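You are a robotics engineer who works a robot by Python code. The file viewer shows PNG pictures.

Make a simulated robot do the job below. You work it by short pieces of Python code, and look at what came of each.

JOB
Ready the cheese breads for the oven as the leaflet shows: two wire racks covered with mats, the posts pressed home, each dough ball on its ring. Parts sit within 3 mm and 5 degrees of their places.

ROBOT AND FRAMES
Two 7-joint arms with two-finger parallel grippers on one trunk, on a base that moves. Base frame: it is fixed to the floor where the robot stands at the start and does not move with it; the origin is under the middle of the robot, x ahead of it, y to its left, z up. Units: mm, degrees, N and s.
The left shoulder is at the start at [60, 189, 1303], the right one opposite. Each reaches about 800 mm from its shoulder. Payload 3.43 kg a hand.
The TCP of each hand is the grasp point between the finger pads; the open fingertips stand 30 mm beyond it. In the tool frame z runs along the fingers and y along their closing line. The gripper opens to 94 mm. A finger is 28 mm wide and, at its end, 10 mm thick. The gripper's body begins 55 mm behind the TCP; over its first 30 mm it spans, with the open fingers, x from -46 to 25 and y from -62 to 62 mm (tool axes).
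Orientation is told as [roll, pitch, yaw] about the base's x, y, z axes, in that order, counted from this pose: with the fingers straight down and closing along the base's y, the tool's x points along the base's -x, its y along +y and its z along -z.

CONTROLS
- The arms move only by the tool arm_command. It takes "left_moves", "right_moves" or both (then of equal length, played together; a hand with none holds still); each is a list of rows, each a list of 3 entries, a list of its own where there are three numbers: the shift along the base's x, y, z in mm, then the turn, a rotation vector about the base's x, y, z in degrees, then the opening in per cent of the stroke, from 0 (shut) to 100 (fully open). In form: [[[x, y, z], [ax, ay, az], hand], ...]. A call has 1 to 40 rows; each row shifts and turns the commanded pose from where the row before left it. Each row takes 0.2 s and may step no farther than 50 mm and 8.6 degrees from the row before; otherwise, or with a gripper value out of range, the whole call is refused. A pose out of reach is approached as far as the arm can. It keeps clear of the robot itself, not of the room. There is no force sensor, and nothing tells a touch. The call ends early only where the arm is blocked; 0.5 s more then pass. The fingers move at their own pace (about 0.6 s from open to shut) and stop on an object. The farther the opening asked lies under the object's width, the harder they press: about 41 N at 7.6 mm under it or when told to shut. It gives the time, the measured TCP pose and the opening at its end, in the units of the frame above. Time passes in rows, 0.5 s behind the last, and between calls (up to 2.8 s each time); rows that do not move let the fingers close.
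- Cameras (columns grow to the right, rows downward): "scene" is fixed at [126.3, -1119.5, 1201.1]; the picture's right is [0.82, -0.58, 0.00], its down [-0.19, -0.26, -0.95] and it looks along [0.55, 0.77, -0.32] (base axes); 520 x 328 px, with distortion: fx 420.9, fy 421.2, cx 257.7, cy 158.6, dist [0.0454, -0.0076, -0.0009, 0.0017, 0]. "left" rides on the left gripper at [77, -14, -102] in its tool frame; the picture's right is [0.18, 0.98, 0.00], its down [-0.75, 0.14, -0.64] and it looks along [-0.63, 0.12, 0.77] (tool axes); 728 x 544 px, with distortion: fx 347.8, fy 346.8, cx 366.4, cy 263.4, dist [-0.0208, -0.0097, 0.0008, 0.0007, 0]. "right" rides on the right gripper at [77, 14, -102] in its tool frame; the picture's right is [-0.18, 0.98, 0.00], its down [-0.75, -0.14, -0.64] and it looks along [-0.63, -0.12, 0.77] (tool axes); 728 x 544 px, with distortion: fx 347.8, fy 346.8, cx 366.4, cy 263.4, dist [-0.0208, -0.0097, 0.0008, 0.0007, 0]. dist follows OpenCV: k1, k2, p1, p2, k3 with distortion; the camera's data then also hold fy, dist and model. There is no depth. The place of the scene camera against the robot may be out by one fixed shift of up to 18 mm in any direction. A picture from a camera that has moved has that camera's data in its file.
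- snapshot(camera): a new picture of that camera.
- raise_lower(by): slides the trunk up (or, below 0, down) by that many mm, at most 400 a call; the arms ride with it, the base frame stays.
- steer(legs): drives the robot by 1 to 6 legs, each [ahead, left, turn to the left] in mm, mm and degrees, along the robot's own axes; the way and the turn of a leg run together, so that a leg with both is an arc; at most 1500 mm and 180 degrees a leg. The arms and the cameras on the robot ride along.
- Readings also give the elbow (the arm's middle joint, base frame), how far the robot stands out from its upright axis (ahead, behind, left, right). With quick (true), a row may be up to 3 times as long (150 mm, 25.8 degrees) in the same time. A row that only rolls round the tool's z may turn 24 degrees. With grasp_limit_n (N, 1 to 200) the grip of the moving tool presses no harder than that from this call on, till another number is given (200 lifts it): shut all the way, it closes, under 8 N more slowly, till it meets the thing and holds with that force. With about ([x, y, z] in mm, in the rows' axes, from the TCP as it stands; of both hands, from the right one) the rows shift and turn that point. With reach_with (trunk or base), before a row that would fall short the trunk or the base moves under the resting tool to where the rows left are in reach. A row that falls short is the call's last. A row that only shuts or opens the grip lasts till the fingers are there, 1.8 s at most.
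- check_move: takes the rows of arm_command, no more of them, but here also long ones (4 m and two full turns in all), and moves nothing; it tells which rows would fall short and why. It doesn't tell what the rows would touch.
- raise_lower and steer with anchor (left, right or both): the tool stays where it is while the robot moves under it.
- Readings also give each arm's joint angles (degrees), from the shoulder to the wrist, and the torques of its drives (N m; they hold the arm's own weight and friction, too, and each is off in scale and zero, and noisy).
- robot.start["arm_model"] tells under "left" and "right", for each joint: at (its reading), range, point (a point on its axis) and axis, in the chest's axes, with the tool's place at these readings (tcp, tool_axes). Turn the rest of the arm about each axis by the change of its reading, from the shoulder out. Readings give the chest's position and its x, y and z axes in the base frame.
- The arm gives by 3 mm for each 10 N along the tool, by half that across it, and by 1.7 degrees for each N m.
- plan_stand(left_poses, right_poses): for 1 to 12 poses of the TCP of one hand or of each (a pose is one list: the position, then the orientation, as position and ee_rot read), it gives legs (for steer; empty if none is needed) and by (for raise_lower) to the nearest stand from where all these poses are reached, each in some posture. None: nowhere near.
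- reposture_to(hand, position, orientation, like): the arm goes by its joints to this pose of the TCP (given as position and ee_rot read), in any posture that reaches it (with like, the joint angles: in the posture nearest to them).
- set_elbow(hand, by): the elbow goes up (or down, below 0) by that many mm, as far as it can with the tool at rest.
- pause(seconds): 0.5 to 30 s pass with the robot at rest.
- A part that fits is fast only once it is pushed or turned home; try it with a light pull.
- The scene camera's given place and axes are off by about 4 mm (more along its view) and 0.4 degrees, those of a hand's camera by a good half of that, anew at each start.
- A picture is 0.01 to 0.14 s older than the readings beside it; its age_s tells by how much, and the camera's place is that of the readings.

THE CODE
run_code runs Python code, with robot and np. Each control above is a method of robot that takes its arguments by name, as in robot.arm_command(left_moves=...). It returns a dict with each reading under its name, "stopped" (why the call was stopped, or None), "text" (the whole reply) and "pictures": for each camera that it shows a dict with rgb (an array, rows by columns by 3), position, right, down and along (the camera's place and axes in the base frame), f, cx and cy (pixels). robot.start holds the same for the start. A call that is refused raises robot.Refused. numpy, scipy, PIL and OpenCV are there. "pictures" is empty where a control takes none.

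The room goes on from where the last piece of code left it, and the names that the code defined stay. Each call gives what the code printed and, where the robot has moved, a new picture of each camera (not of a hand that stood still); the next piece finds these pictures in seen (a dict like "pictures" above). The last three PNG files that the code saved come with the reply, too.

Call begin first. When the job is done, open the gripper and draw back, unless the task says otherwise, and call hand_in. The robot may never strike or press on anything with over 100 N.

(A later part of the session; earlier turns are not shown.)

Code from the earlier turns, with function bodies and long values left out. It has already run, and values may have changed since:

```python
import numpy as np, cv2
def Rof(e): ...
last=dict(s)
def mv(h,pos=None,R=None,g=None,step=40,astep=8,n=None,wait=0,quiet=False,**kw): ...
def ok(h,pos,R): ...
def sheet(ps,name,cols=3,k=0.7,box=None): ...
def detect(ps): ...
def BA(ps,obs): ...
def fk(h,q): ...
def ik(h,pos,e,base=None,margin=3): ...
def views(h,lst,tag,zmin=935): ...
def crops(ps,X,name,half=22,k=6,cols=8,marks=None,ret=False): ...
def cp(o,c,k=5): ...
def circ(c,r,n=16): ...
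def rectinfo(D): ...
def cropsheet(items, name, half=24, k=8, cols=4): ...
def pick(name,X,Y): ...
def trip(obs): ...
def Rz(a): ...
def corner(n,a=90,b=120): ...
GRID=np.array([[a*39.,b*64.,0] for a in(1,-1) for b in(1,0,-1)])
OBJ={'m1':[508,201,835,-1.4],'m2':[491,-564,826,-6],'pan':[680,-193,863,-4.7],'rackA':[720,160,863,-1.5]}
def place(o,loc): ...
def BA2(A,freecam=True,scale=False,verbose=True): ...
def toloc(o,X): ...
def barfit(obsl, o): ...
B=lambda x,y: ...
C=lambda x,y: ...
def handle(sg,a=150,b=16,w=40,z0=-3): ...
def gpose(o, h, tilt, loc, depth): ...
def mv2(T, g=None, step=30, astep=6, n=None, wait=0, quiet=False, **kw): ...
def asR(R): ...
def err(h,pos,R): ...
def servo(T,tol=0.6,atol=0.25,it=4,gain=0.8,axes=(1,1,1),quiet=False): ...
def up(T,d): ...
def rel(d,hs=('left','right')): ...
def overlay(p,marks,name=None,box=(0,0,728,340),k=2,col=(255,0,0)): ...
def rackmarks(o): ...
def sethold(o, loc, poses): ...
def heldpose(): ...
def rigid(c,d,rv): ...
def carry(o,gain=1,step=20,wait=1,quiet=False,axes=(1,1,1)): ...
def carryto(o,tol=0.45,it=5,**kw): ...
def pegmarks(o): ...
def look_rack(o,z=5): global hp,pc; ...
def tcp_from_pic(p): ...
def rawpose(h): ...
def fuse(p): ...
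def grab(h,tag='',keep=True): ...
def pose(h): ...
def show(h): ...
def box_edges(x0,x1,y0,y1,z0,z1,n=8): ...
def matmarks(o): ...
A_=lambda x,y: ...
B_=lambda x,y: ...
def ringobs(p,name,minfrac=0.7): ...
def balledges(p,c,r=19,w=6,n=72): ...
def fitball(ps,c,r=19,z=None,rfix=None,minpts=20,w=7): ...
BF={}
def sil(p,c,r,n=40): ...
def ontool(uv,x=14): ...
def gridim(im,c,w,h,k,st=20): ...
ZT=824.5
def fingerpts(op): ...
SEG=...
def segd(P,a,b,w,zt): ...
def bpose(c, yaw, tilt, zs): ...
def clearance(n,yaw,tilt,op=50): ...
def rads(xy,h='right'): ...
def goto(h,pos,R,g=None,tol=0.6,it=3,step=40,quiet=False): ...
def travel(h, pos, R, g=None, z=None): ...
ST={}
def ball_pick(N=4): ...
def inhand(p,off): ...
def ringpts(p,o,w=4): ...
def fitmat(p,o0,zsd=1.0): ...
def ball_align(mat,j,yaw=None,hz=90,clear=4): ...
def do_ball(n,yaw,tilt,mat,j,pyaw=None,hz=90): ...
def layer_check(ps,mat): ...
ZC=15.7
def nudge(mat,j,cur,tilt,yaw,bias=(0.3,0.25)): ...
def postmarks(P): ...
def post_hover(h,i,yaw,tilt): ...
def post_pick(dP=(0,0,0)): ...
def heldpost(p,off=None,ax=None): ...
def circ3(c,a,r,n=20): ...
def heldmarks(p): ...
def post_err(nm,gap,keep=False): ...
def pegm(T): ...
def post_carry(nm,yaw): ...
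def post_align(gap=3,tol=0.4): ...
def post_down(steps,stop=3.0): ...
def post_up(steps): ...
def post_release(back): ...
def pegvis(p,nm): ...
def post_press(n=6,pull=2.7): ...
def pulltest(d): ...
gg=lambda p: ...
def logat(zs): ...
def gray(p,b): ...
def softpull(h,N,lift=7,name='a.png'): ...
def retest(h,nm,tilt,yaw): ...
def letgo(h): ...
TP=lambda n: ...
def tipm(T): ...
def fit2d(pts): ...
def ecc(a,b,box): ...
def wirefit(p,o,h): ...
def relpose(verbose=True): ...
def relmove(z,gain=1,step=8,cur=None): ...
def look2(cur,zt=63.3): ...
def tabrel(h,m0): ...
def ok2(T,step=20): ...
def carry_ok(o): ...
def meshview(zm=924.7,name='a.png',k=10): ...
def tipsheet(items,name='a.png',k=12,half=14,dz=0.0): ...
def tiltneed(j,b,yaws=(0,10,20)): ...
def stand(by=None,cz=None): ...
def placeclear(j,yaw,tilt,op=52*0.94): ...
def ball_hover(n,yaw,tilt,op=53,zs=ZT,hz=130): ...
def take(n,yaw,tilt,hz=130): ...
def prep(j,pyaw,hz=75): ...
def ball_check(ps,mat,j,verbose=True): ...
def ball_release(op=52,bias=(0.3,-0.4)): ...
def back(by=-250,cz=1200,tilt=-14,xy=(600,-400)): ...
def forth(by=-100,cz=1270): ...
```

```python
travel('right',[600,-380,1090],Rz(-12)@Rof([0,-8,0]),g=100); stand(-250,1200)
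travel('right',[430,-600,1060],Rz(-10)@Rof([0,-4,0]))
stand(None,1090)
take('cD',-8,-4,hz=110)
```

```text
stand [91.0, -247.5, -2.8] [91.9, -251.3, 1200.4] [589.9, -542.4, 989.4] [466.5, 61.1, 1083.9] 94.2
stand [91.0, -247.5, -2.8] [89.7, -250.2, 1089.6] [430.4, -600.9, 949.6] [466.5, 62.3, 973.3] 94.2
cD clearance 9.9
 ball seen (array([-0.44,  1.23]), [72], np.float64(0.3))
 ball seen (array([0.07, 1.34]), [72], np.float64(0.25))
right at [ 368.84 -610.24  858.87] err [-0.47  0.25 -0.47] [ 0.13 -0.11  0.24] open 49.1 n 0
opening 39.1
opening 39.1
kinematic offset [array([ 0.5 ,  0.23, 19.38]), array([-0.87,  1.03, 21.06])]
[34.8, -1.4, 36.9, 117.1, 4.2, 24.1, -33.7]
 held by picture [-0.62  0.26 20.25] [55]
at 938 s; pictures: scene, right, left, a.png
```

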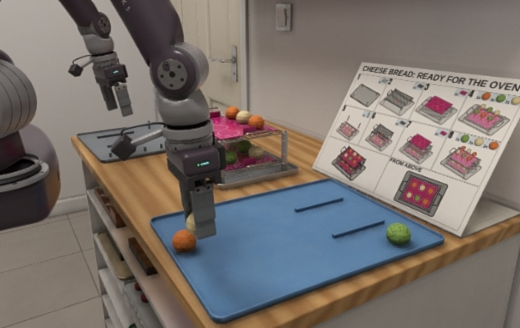

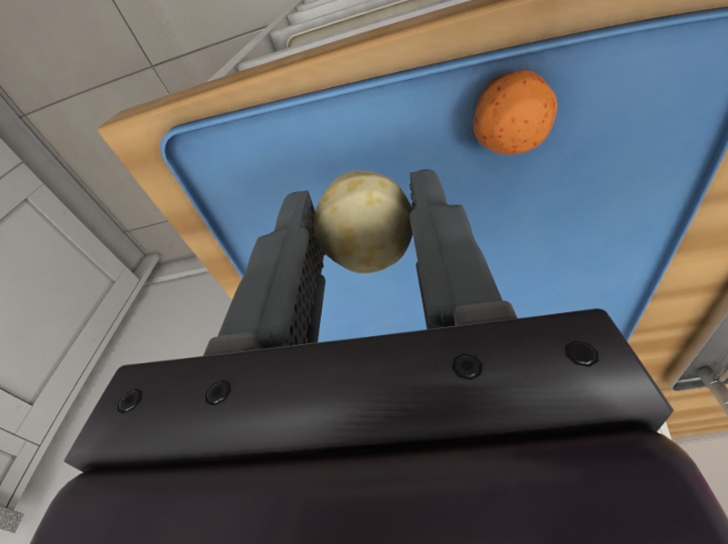

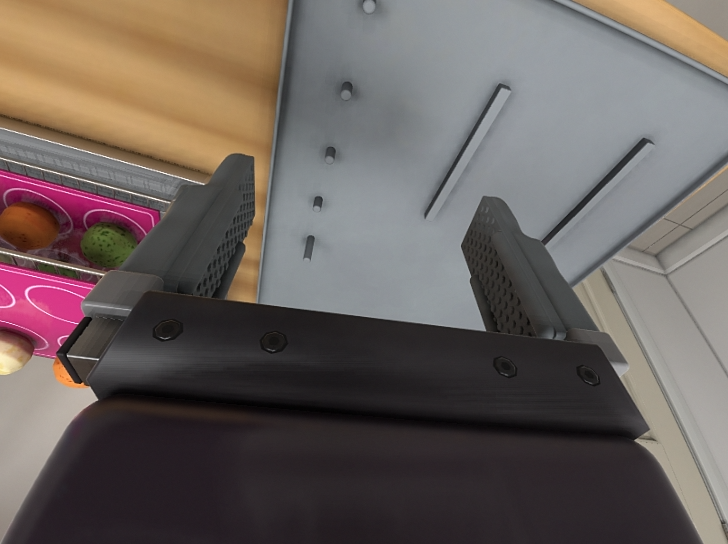

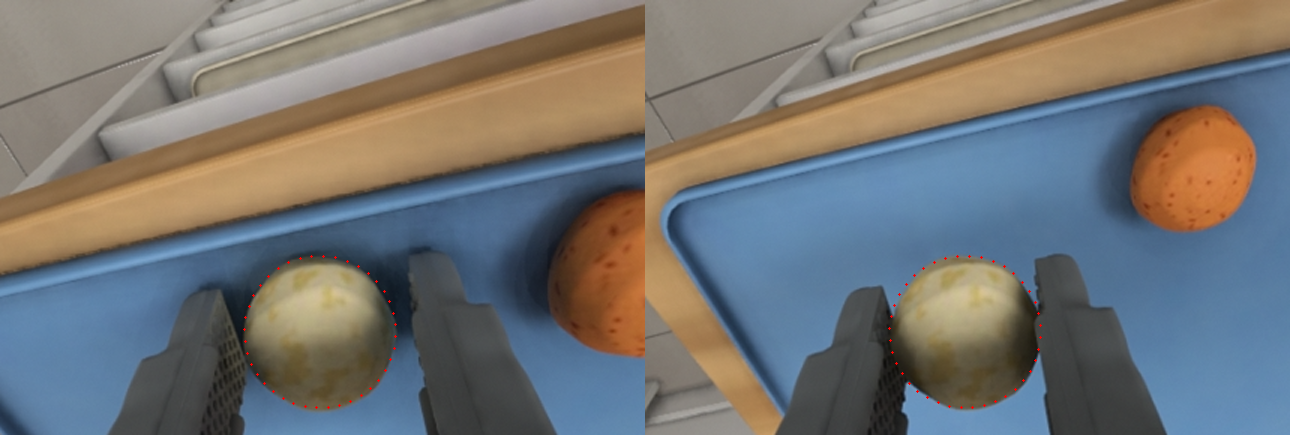

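```python
ST['off']=np.array([-0.4,0,20.2])
stand(None,1200)
travel('right',[540,-560,980],Rz(0)@Rof([0,ST['tilt'],0]))
stand(-120,1270)
p=prep(3,6)
if 35<last['right_opening']<43 and np.linalg.norm(ST['e'][:2])<1.3: pv=ball_release(bias=(0.3,-0.4))
```

```text
stand [91.0, -247.5, -2.8] [90.6, -250.3, 1198.5] [369.2, -610.8, 1038.8] [466.8, 60.4, 1083.2] 39.1
stand [96.1, -120.5, -2.7] [97.4, -123.3, 1269.3] [548.2, -432.7, 1050.4] [473.9, 191.2, 1152.2] 39.1
ik (0.0, array([-23.,  62.,  20.,  54.,  -1.,  41.,  16.])) (0.0, array([-23.,  53.,  12.,  64.,  -1.,  47.,  15.])) clear 11.3
 align [-0.08  0.3  -6.57] mat [-0.07  0.47 -1.28 -0.02] 261 rot [-0.34  0.09  0.1 ]
 align [-0.55  0.29 -4.38] mat [ 0.4   1.7  -0.17 -0.  ] 263 rot [-0.3   0.11  0.09]
 align [ 0.34  0.36 -4.43] mat [-0.92  1.37  0.36  0.05] 262 rot [-0.29  0.04  0.07]
39.1 [-23.8, 60.1, 19.8, 55.5, -1.2, 40.4, 15.9]
 down [ 0.03 -0.3   0.39]
 ring 3 ball off [0.05 1.04] [72] 0.32 mat [-0.25 -0.28  0.32 -0.05]
 ring 3 ball off [0.04 0.91] [72] 0.33 mat [-0.74  1.22 -0.55 -0.04]
at 956 s; pictures: scene, right, left, a.png
```

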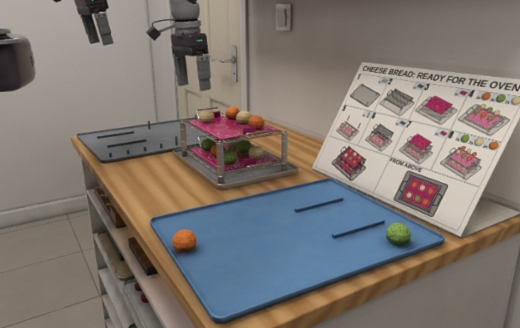

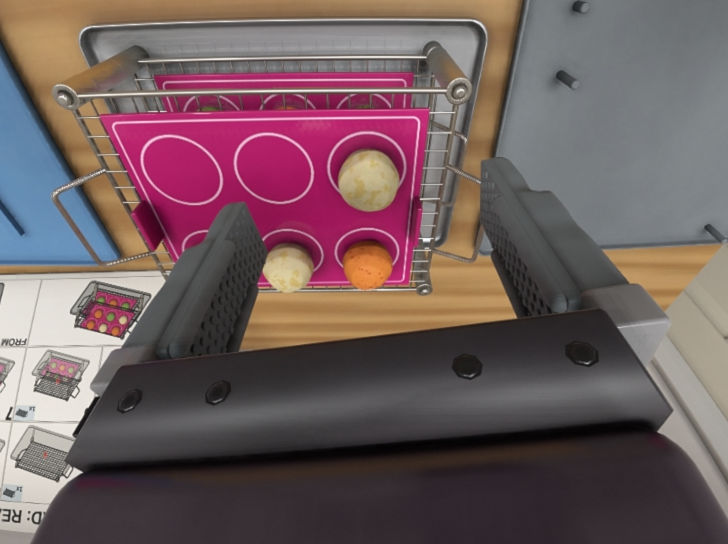

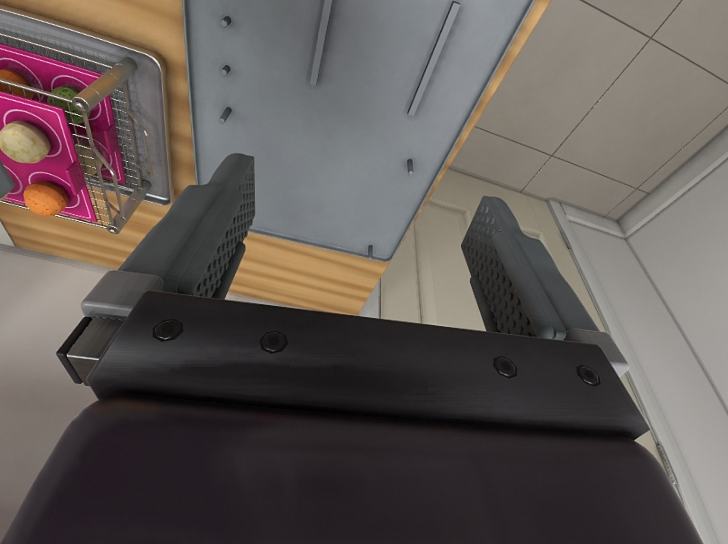

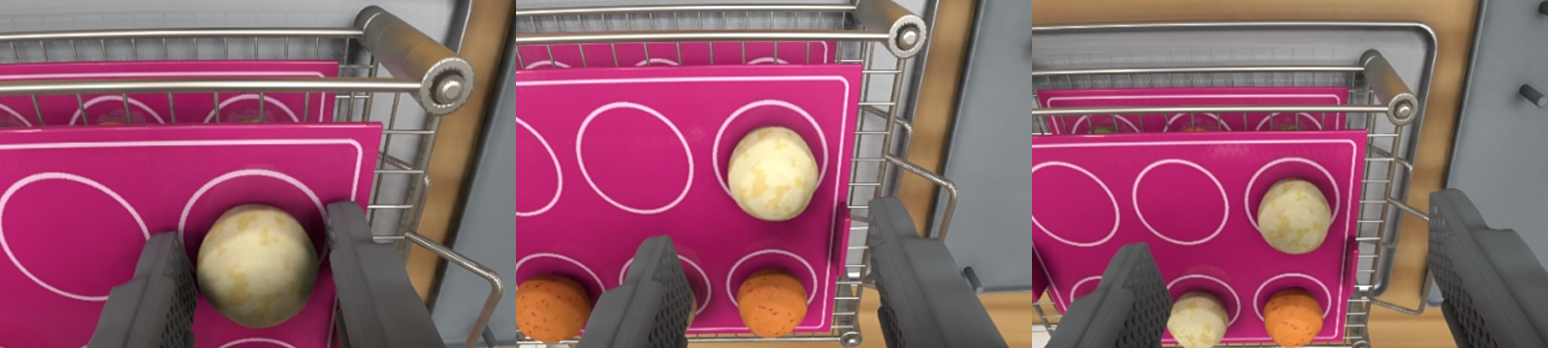

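```python
c=BF['gB']['c']
for by in (-330,-400,-470):
    b=(90+(by+250)*0.058+1,by,-2.8,1200)
    for yaw in (-92,-84,-76):
        s=''
        for tl in (-4,-10,-16):
            P,R=bpose([*c[:2],ZT+15],yaw,tl,ZT); a=ik('right',P,R,b); e=ik('right',P+[0,0,110],R,b)
            s+=f' {tl}: cl {clearance("gB",yaw,tl):.0f} ik {a[0]}/{e[0]} q6 {a[1][5]:.0f}/{e[1][5]:.0f} |'
        print(by,yaw,s)
```

```text
-330 -92  -4: cl 16 ik 18.4/26.1 q6 52/52 | -10: cl 15 ik 13.1/20.5 q6 52/52 | -16: cl 15 ik 3.6/16.7 q6 -58/52 |
-330 -84  -4: cl 12 ik 16.4/23.9 q6 52/52 | -10: cl 11 ik 7.8/14.9 q6 52/52 | -16: cl 11 ik 0.6/7.6 q6 -53/52 |
-330 -76  -4: cl 7 ik 14.5/21.9 q6 52/52 | -10: cl 7 ik 2.8/9.5 q6 52/52 | -16: cl 7 ik 0.0/0.0 q6 47/52 |
-400 -92  -4: cl 16 ik 9.4/18.6 q6 52/52 | -10: cl 15 ik 6.9/16.0 q6 52/52 | -16: cl 15 ik 0.0/15.5 q6 -57/52 |
-400 -84  -4: cl 12 ik 7.2/16.3 q6 52/52 | -10: cl 11 ik 1.3/10.2 q6 52/52 | -16: cl 11 ik 0.0/6.1 q6 -50/52 |
-400 -76  -4: cl 7 ik 5.1/14.1 q6 52/52 | -10: cl 7 ik 0.0/4.6 q6 49/52 | -16: cl 7 ik 0.0/0.0 q6 -45/51 |
-470 -92  -4: cl 16 ik 6.0/16.0 q6 52/52 | -10: cl 15 ik 6.5/16.6 q6 52/52 | -16: cl 15 ik 0.7/19.3 q6 -58/52 |
-470 -84  -4: cl 12 ik 3.7/13.7 q6 52/52 | -10: cl 11 ik 0.9/10.7 q6 52/52 | -16: cl 11 ik 0.0/9.9 q6 -52/52 |
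-470 -76  -4: cl 7 ik 1.6/11.4 q6 52/52 | -10: cl 7 ik 20.4/4.9 q6 -44/52 | -16: cl 7 ik 0.0/0.5 q6 -47/52 |
at 956 s; pictures: none, as the robot has not moved
```

```python
travel('right',[570,-400,1075],Rz(-20)@Rof([0,-12,0]),g=100); stand(-340,1200)
print(clearance('gB',-74,-18))
pv=ball_hover('gB',-74,-18,hz=110); print(last['right_joint angles'])
pos,R=bpose(ST['c'],-74,-18,ZT); P=pos+fingerpts(50)@R.T; P=P[P[:,2]<838]
mk=[np.c_[np.linspace(s[0],s[1],120),np.full(120,s[3])] for s in SEG]+[P]
overlay(pv[0],mk,name='a.png',box=(150,0,600,300),k=3);
```

```text
stand [86.2, -338.3, -3.0] [84.8, -340.9, 1200.2] [557.2, -618.5, 1006.3] [462.2, -30.1, 1083.8] 94.0
5.833676035679351
 ball seen (array([-0.72,  2.28]), [72], np.float64(0.24))
 ball seen (array([0.61, 1.03]), [72], np.float64(0.27))
[10.0, 69.5, 15.4, 39.6, -21.1, 48.3, 73.9]
at 965 s; pictures: scene, right, left, a.png
```

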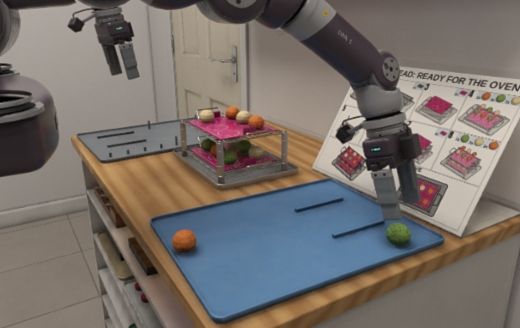

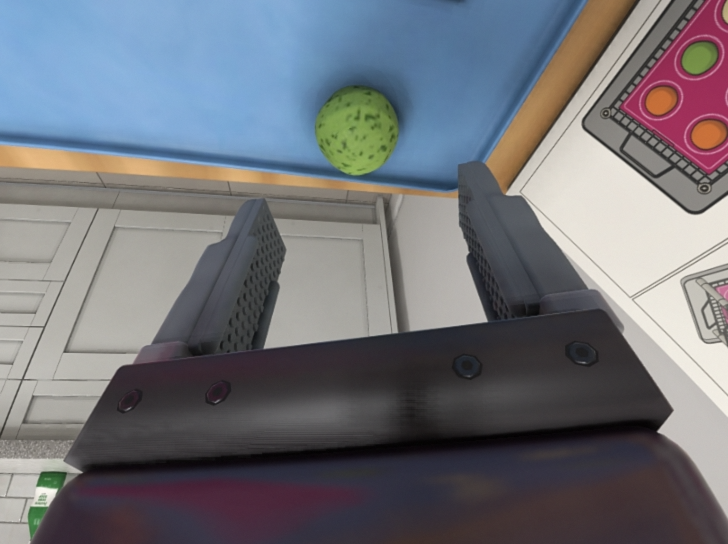

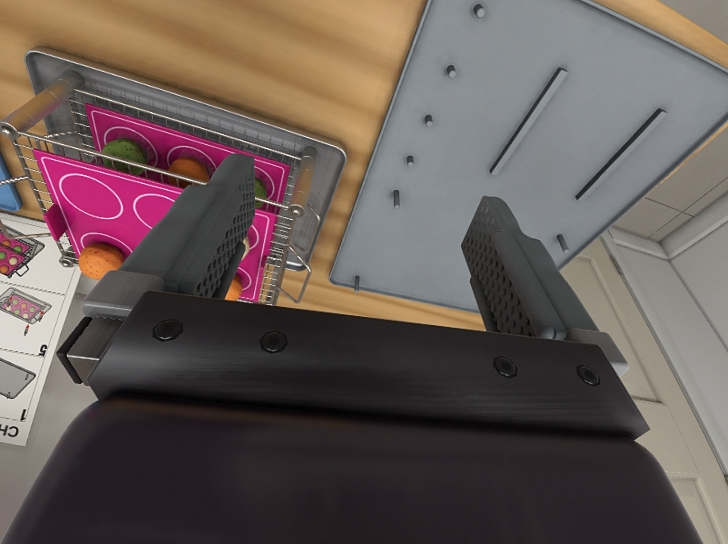

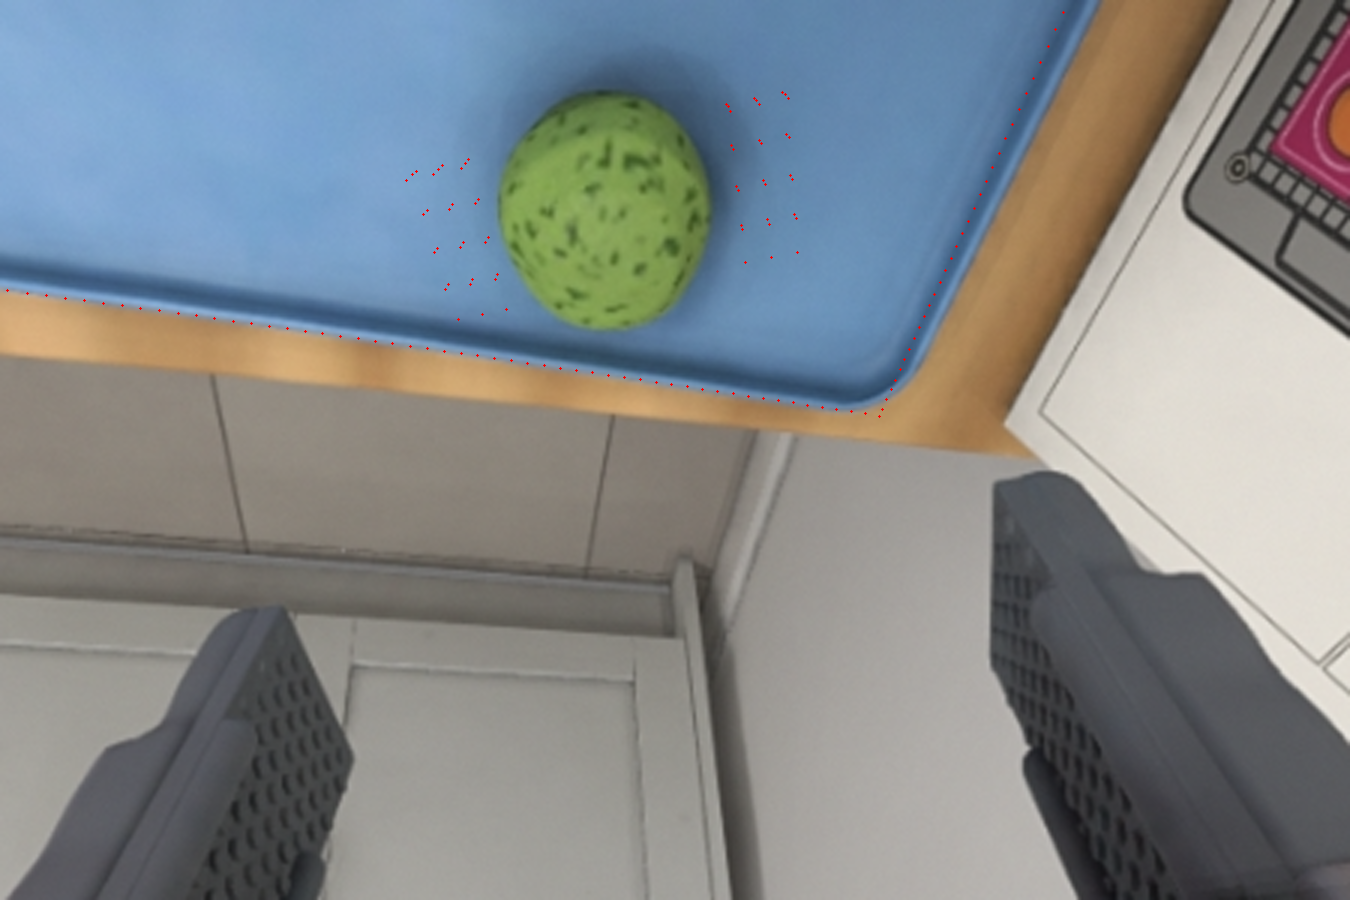

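```python
pp=ball_pick(); print(last['right_joint angles'])
p=pp[2]; c=inhand(p,ST['off']*[1,0,1]); f=fitball([p],c,20.1,z=c[2],rfix=20.1,w=5,minpts=12)
if f is not None: t,Rt=tcp_from_pic(p); print(' held by picture',Rt.T@(f['c']-t),f['n'])
sheet([overlay(q,[sil(q,inhand(q,ST['off']*[1,0,1]),20.1)],box=(150,0,580,290),k=1.5) for q in (pp[0],pp[2])],'a.png',cols=2,k=1)
```

```text
right at [ 689.97 -717.16  860.93] err [ 0.25  0.67 -0.57] [ 0.13  0.27 -0.01] open 49.0 n 0
opening 39.3
opening 39.3
kinematic offset [array([ 0.8 ,  0.34, 22.29]), array([-0.52, -0.25, 21.92])]
[10.2, 66.5, 16.0, 41.6, -20.5, 48.6, 73.4]
 held by picture [ 0.43  2.25 22.02] [12]
at 973 s; pictures: scene, right, a.png
```

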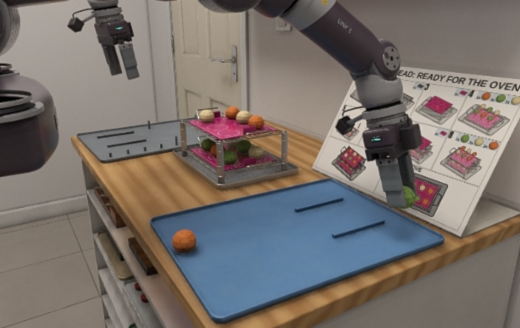

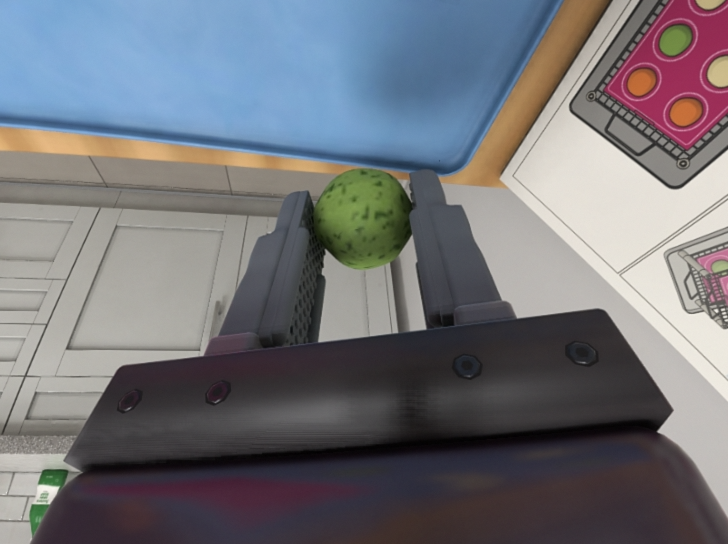

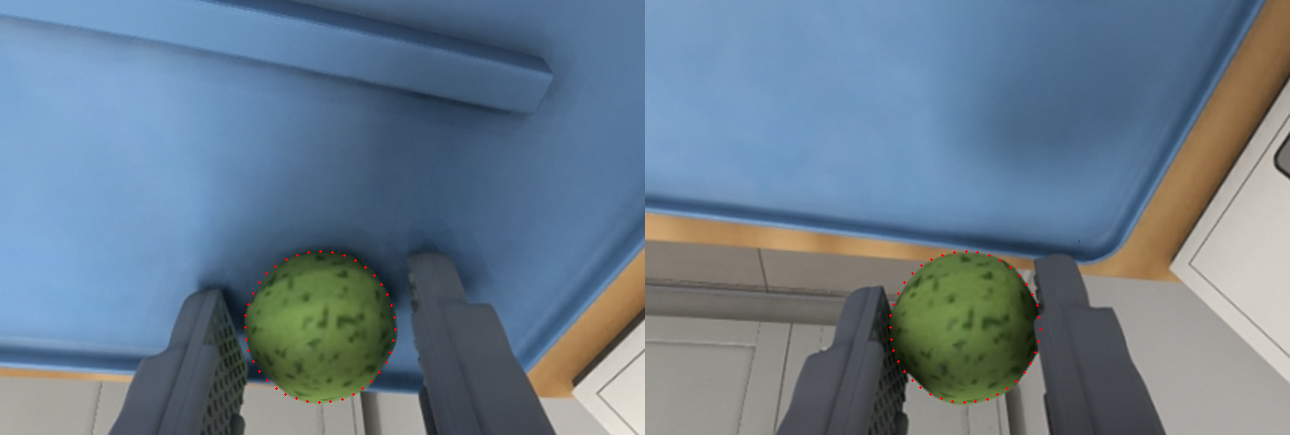

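```python
travel('right',[620,-660,990],Rz(-45)@Rof([0,-18,0]))
travel('right',[570,-610,1020],Rz(-5)@Rof([0,-18,0]))
stand(-200,1230)
p=prep(4,4)
if 35<last['right_opening']<43 and np.linalg.norm(ST['e'][:2])<1.3: pv=ball_release(bias=(0.6,-0.6))
```

```text
stand [91.0, -200.2, -3.2] [92.4, -201.9, 1229.0] [581.4, -472.5, 1050.1] [469.4, 109.3, 1114.6] 39.3
ik (0.0, array([-28.,  53.,  13.,  78., -18.,  20.,  37.])) (0.0, array([-28.,  42.,  13.,  80., -13.,  29.,  31.])) clear 6.8
 align [-0.14  0.34 -6.14] mat [-1.72 -0.24  0.68 -0.04] 202 rot [-0.06  0.04  0.14]
 align [-0.3   0.97 -4.21] mat [-1.09  0.64  0.43 -0.06] 203 rot [-0.14  0.13  0.12]
 align [-0.63 -0.57 -4.34] mat [0.43 0.59 1.05 0.01] 197 rot [-0.1   0.15  0.09]
 align [ 0.39 -0.49 -4.1 ] mat [-0.87  0.42 -0.5  -0.02] 194 rot [-0.06  0.15  0.13]
 align [ 0.5   0.25 -4.01] mat [-0.55  0.17 -0.74 -0.02] 195 rot [-0.06  0.1   0.12]
39.3 [-27.8, 45.4, 28.0, 68.0, -16.9, 22.3, 35.7]
 down [-0.96  0.58 -0.37]
 ring 4 ball off [ 0.07 -0.26] [72] 0.24 mat [ 0.1   0.07 -1.15 -0.05]
 ring 4 ball off [-0.09 -0.27] [72] 0.3 mat [-0.14  0.46  0.93  0.02]
at 992 s; pictures: scene, right, left, a.png
```

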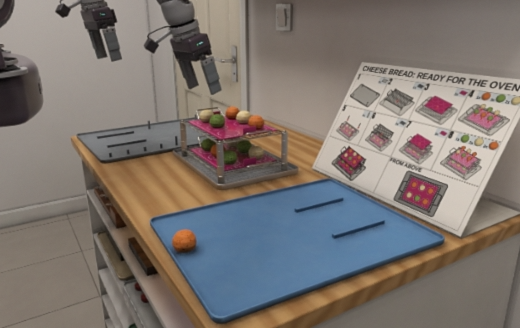

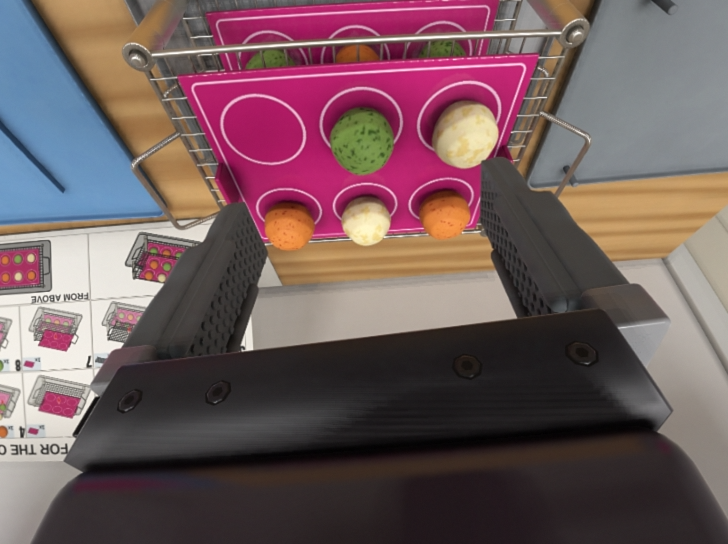

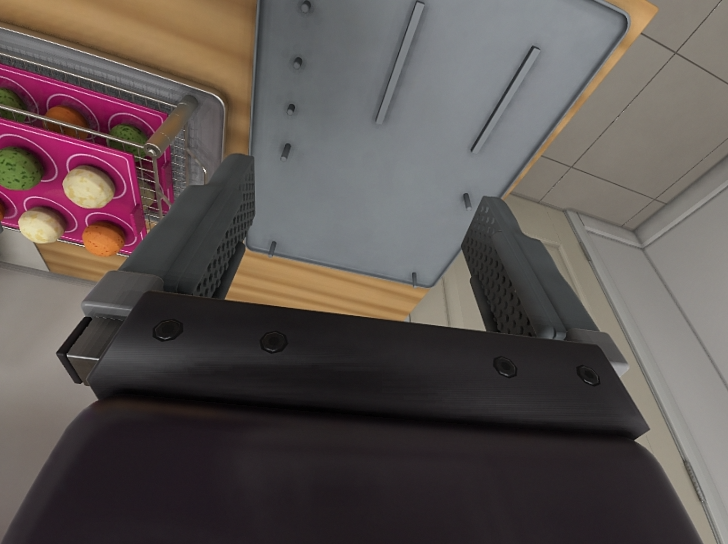

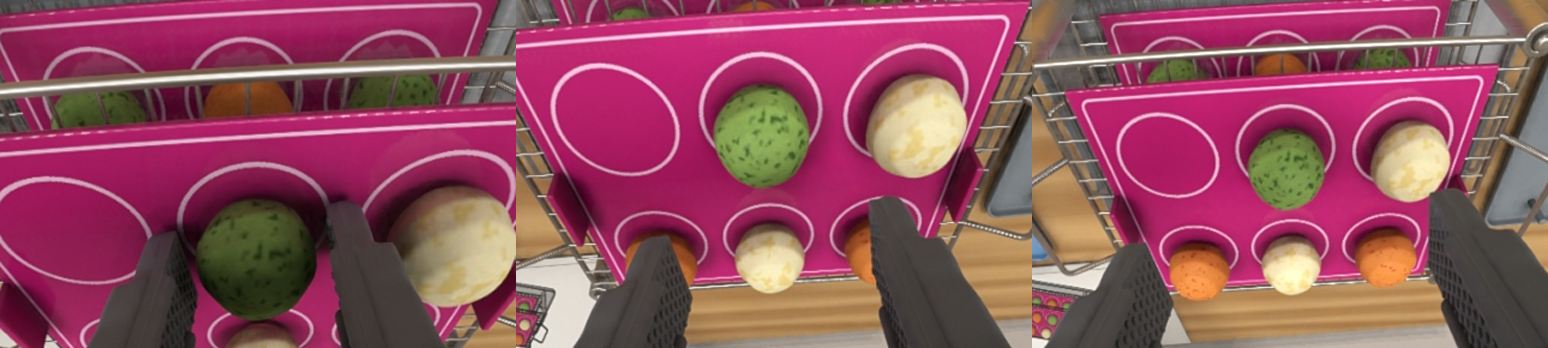

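```python
travel('right',[540,-420,1070],Rz(-10)@Rof([0,-8,0]),g=100); stand(-200,1200)
travel('right',[440,-530,1060],Rz(-8)@Rof([0,-3,0]))
stand(None,1090)
take('oC',-7,-3,hz=110)
```

```text
stand [91.0, -200.4, -3.2] [91.3, -201.8, 1201.1] [541.2, -419.7, 1040.7] [468.3, 109.7, 1086.7] 93.8
stand [91.0, -200.4, -3.2] [91.6, -201.9, 1091.7] [441.4, -529.9, 950.3] [468.3, 109.2, 974.8] 93.8
oC clearance 9.7
 ball seen (array([0.93, 0.76]), [72], np.float64(0.3))
 ball seen (array([0.09, 0.54]), [72], np.float64(0.29))
right at [ 378.06 -531.15  858.09] err [-0.72  0.26  0.1 ] [-0.11 -0.26  0.2 ] open 49.1 n 2
opening 40.3
opening 40.3
kinematic offset [array([ 0.65,  0.15, 18.58]), array([ 0.31,  0.56, 17.23])]
[28.4, -1.5, 36.6, 118.9, 4.0, 23.5, -27.8]
 held by picture [-0.08  0.25 17.94] [55]
at 1010 s; pictures: scene, right, left, a.png
```

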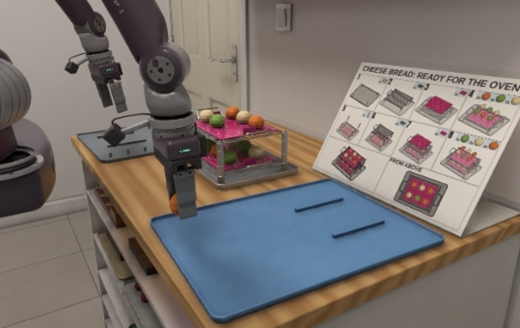

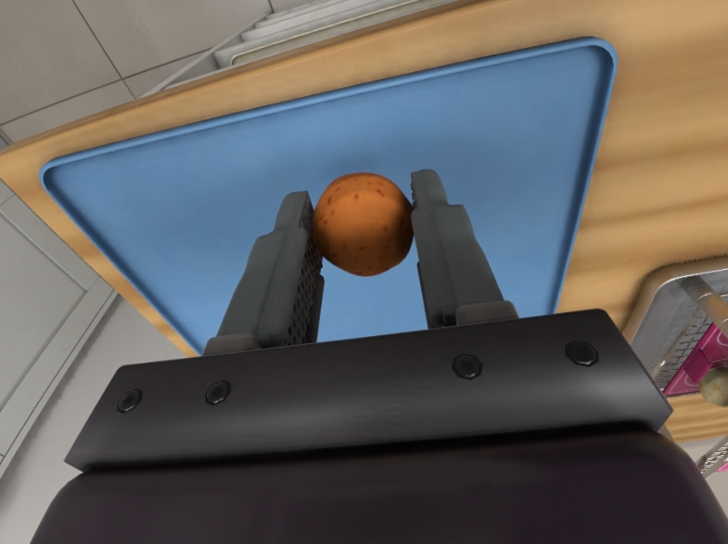

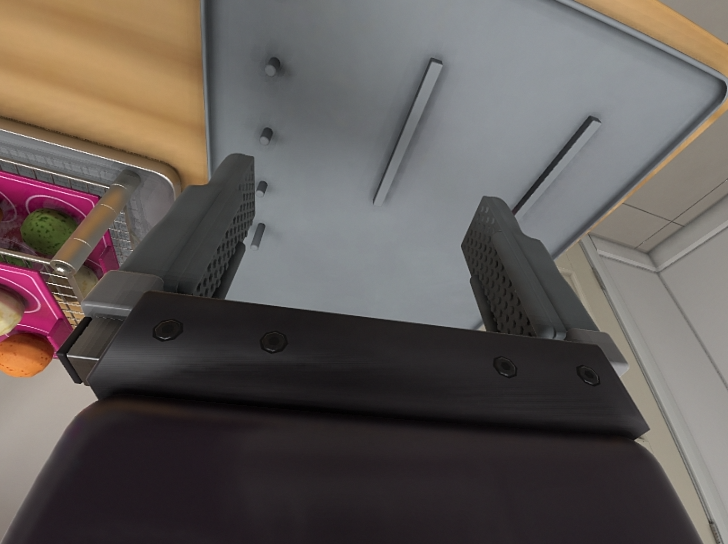

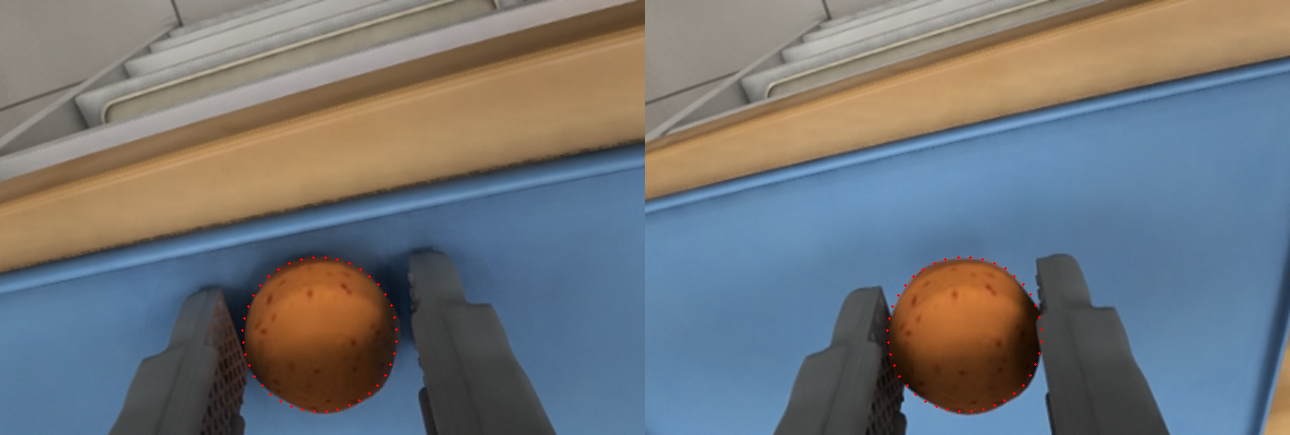

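```python
ST['off']=np.array([0.0,0,18.4])
stand(None,1200)
travel('right',[520,-500,1000],Rz(-10)@Rof([0,ST['tilt'],0]))
stand(-130,1260)
p=prep(5,-12)
if 35<last['right_opening']<43 and np.linalg.norm(ST['e'][:2])<1.3: pv=ball_release(bias=(0.3,-0.6))
```

```text
stand [91.0, -200.4, -3.2] [92.5, -202.8, 1196.3] [378.6, -531.2, 1032.6] [467.9, 109.1, 1082.1] 40.3
stand [99.1, -134.7, -3.3] [98.3, -128.6, 1259.0] [526.3, -429.5, 1066.2] [474.9, 180.9, 1144.6] 40.3
ik (0.0, array([-12.,  56.,  17.,  71.,  -2.,  34.,  22.])) (0.0, array([-12.,  43.,  16.,  75.,  -1.,  44.,  22.])) clear 7.1
 align [ 0.89  4.09 -5.78] mat [-0.88  0.45 -0.1   0.05] 206 rot [-0.1  -0.01  0.06]
 align [ 0.31  0.59 -4.84] mat [-0.83  1.25 -0.44  0.02] 207 rot [-0.11 -0.02  0.1 ]
 align [ 0.68  0.08 -3.83] mat [-0.41 -0.15 -0.43 -0.01] 204 rot [-0.07 -0.04  0.14]
 align [-0.44  0.62 -3.69] mat [-1.28  0.49  1.47  0.06] 207 rot [-0.15  0.02  0.05]
 align [-0.19 -0.32 -3.58] mat [-0.02 -0.11  0.74 -0.07] 205 rot [-0.16  0.01  0.15]
40.3 [-11.6, 52.4, 22.8, 66.9, -1.6, 35.0, 21.9]
 down [0.1  0.73 0.01]
 ring 5 ball off [-0.48 -0.31] [72] 0.39 mat [-0.36  0.96  0.94 -0.04]
 ring 5 ball off [-0.44 -0.36] [72] 0.34 mat [-0.39  0.12 -0.42 -0.07]
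at 1029 s; pictures: scene, right, left, a.png
```

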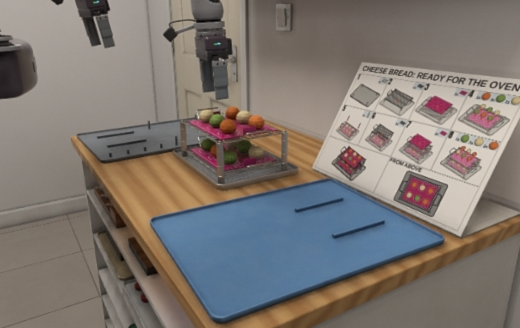

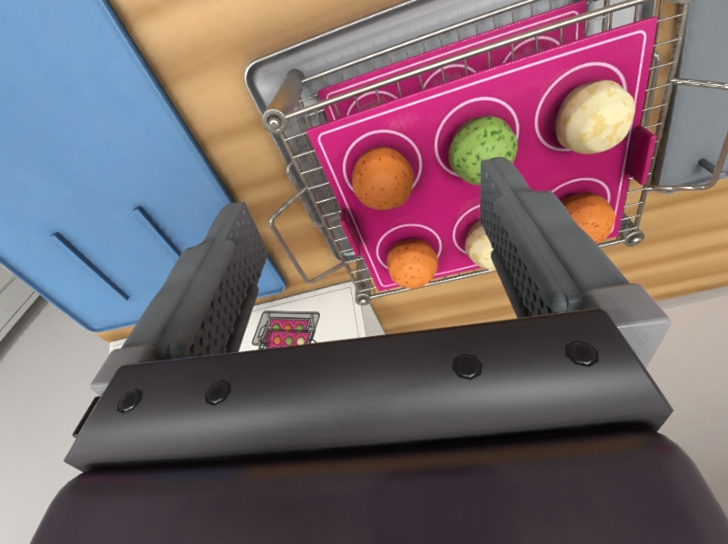

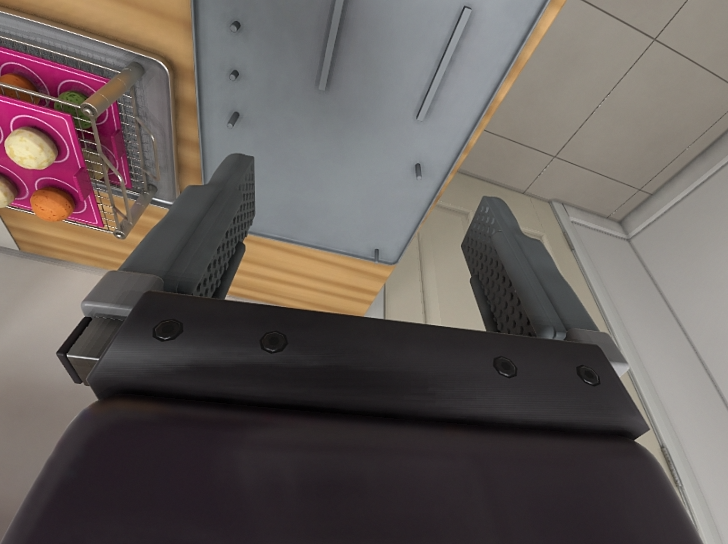

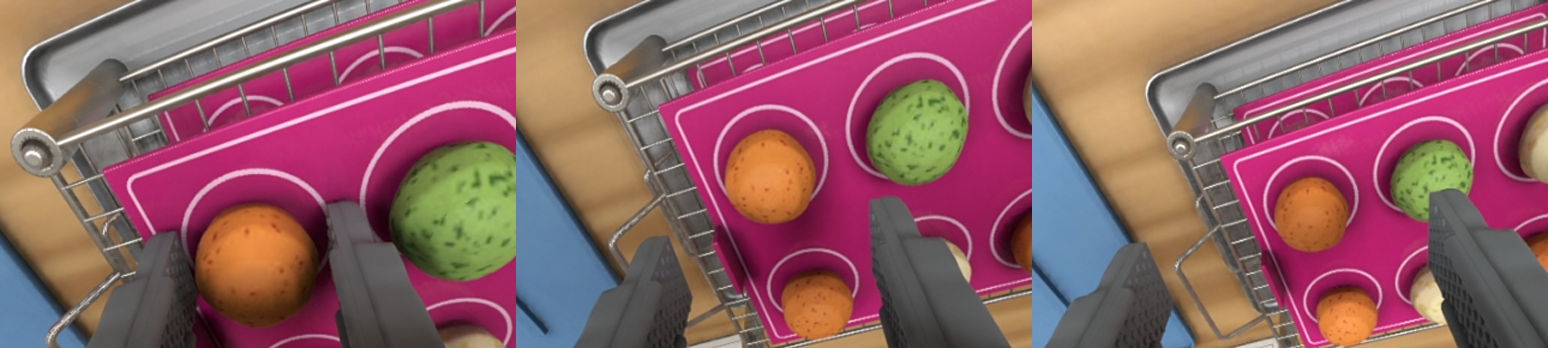

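```python
VF=[]
for pos,yaw,tl in [([640,-195,1100],-4,-8),([590,-190,1080],4,-16),([650,-270,1085],30,-10),([640,-120,1085],-35,-14),([680,-200,1080],0,-10)]:
    R=Rz(yaw)@Rof([0,tl,0])
    if ok('right',np.array(pos,float),R):
        mv('right',pos,R,g=100,wait=1,quiet=True,step=30); VF.append(grab('right','final'))
Q=layer_check(VF,'mB')
tipsheet([(p,n) for p in VF[:2] for n in ('FL','FR','NL','NR')],'a.png')
sheet([v['rgb'][:340] for v in VF[:4]],'b.png',cols=2,k=1)
```

```text
0 oA [-0.62  0.06 15.51] 20.0 [57, 52, 37, 67, 71]
1 cC [ 0.84 -0.08 15.74] 19.9 [67, 51, 69, 60, 72]
2 oD [ 1.19  0.55 15.62] 20.0 [68, 50, 72, 46, 72]
3 cD [ 0.03  0.92 15.6 ] 20.0 [72, 72, 58, 72, 35]
4 gB [ 0.64 -0.22 15.18] 20.2 [72, 72, 72, 72, 42]
5 oC [-0.36 -0.37 15.46] 20.1 [72, 72, 72, 53, 49]
at 1036 s; pictures: scene, right, a.png, b.png
```

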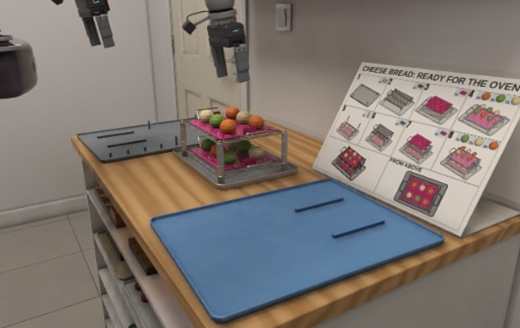

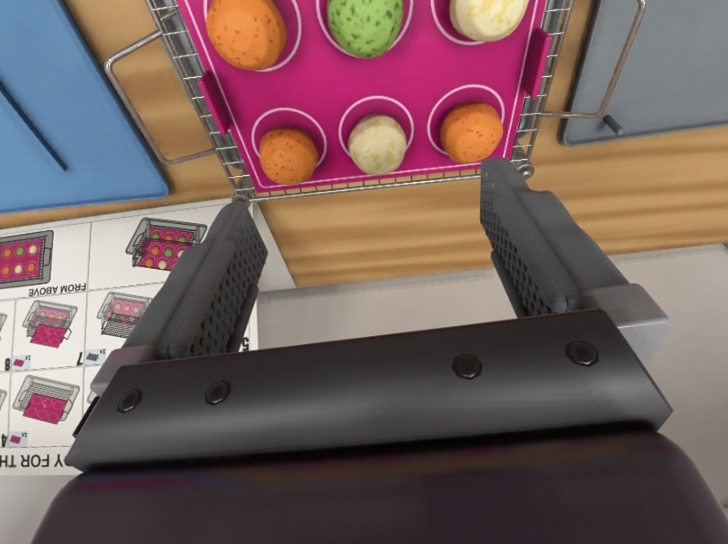

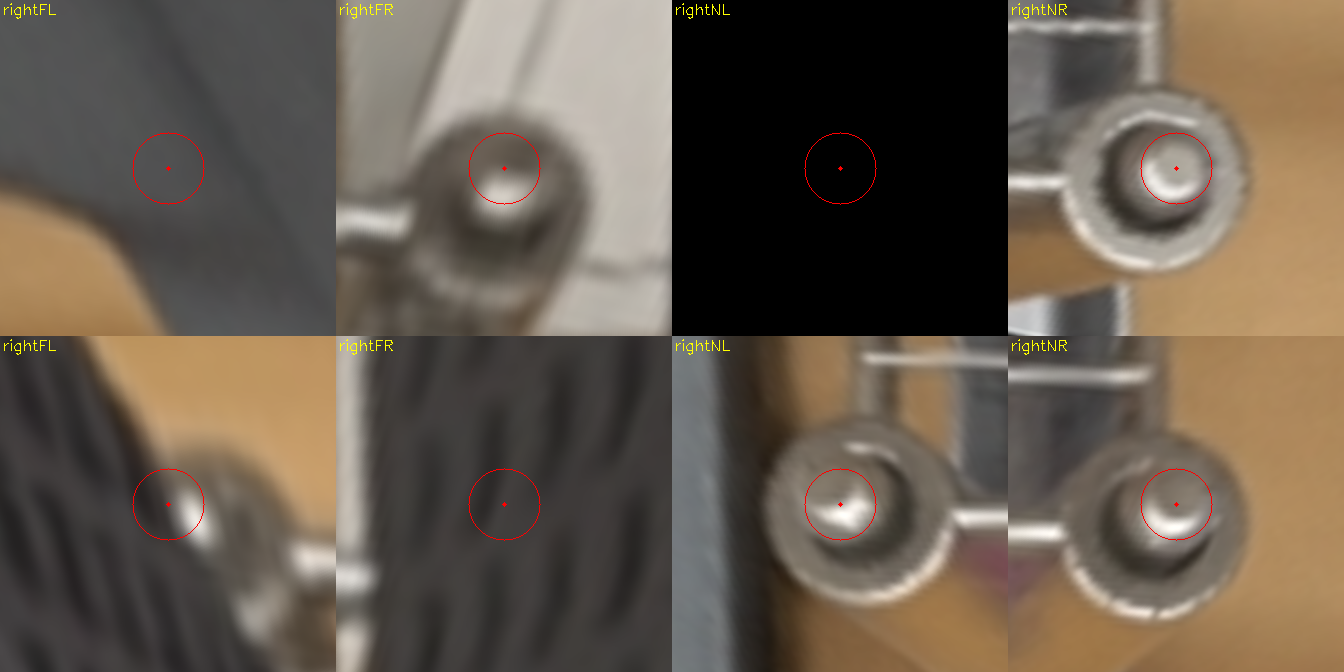

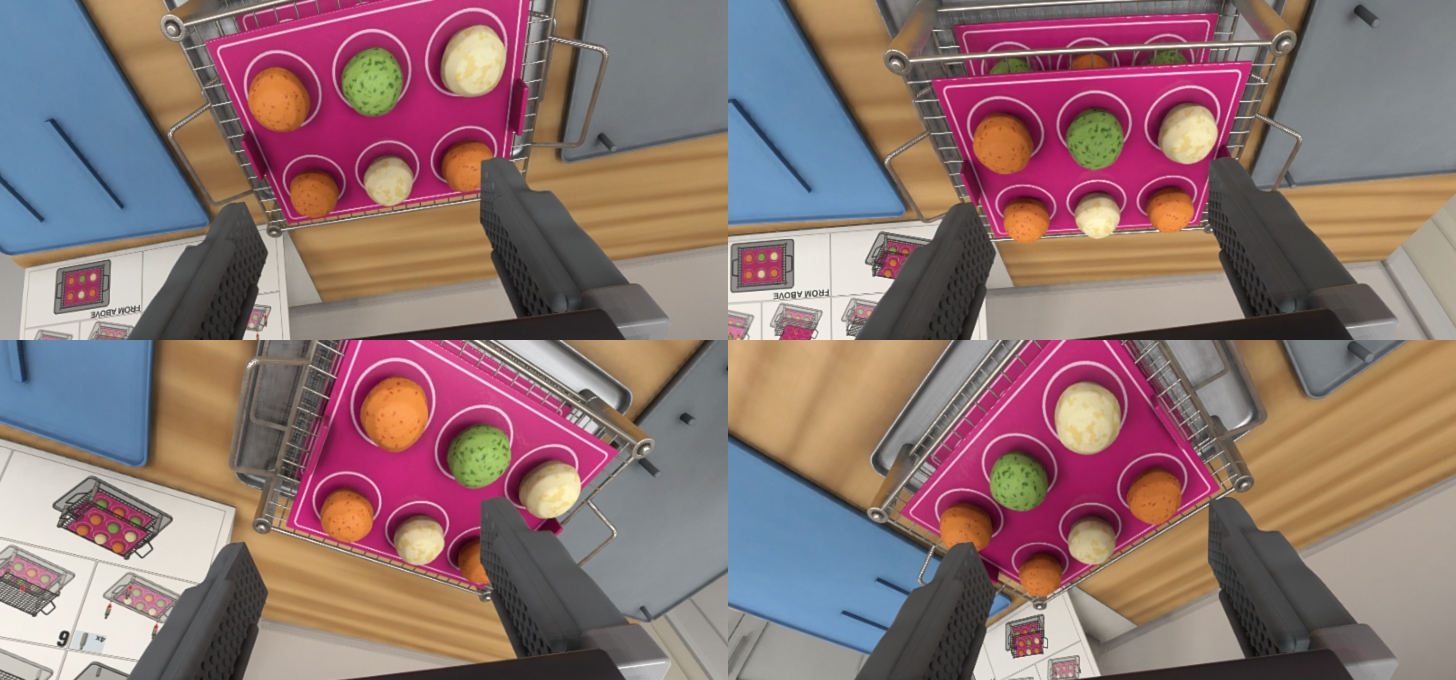

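```python
travel('right',[480,-200,1060],Rz(0)@Rof([0,-5,0]),g=100)
stand(None,1150)
VL=[]
for pos,yaw,tl in [([485,-180,925],3,-4),([480,-250,915],20,-8),([480,-120,915],-20,-8)]:
    R=Rz(yaw)@Rof([0,tl,0])
    if ok('right',np.array(pos,float),R):
        mv('right',pos,R,g=100,wait=1,quiet=True,step=25); VL.append(grab('right','finalL'))
sheet([cv2.resize(v['rgb'][:340][::-1,::-1],None,fx=1.6,fy=1.6,interpolation=cv2.INTER_CUBIC) for v in VL],'b.png',cols=1,k=1)
for p in VL:
    m,nn,sd=fitmat(p,OBJ['mA']+[-1.5,0,0,0],zsd=2); print(m,nn)
    if m is None: continue
    for j in range(6):
        c=place(m,GRID[j])+[0,0,ZC]; f=fitball([p],c,20.1,z=c[2],rfix=20.1,w=5,minpts=35)
        if f is not None: print('  ',j,toloc(m,f['c'])[:2]-GRID[j][:2],f['n'],round(f['sd'],2))
```

```text
stand [99.1, -134.9, -3.3] [97.8, -130.7, 1151.7] [479.3, -204.7, 950.1] [475.2, 179.0, 1038.0] 93.9
[ 677.9  -193.47  847.12   -4.95] 112
[ 679.07 -193.61  848.94   -5.02] 74
[ 679.09 -193.91  847.85   -5.05] 73
at 1045 s; pictures: scene, right, left, b.png
```

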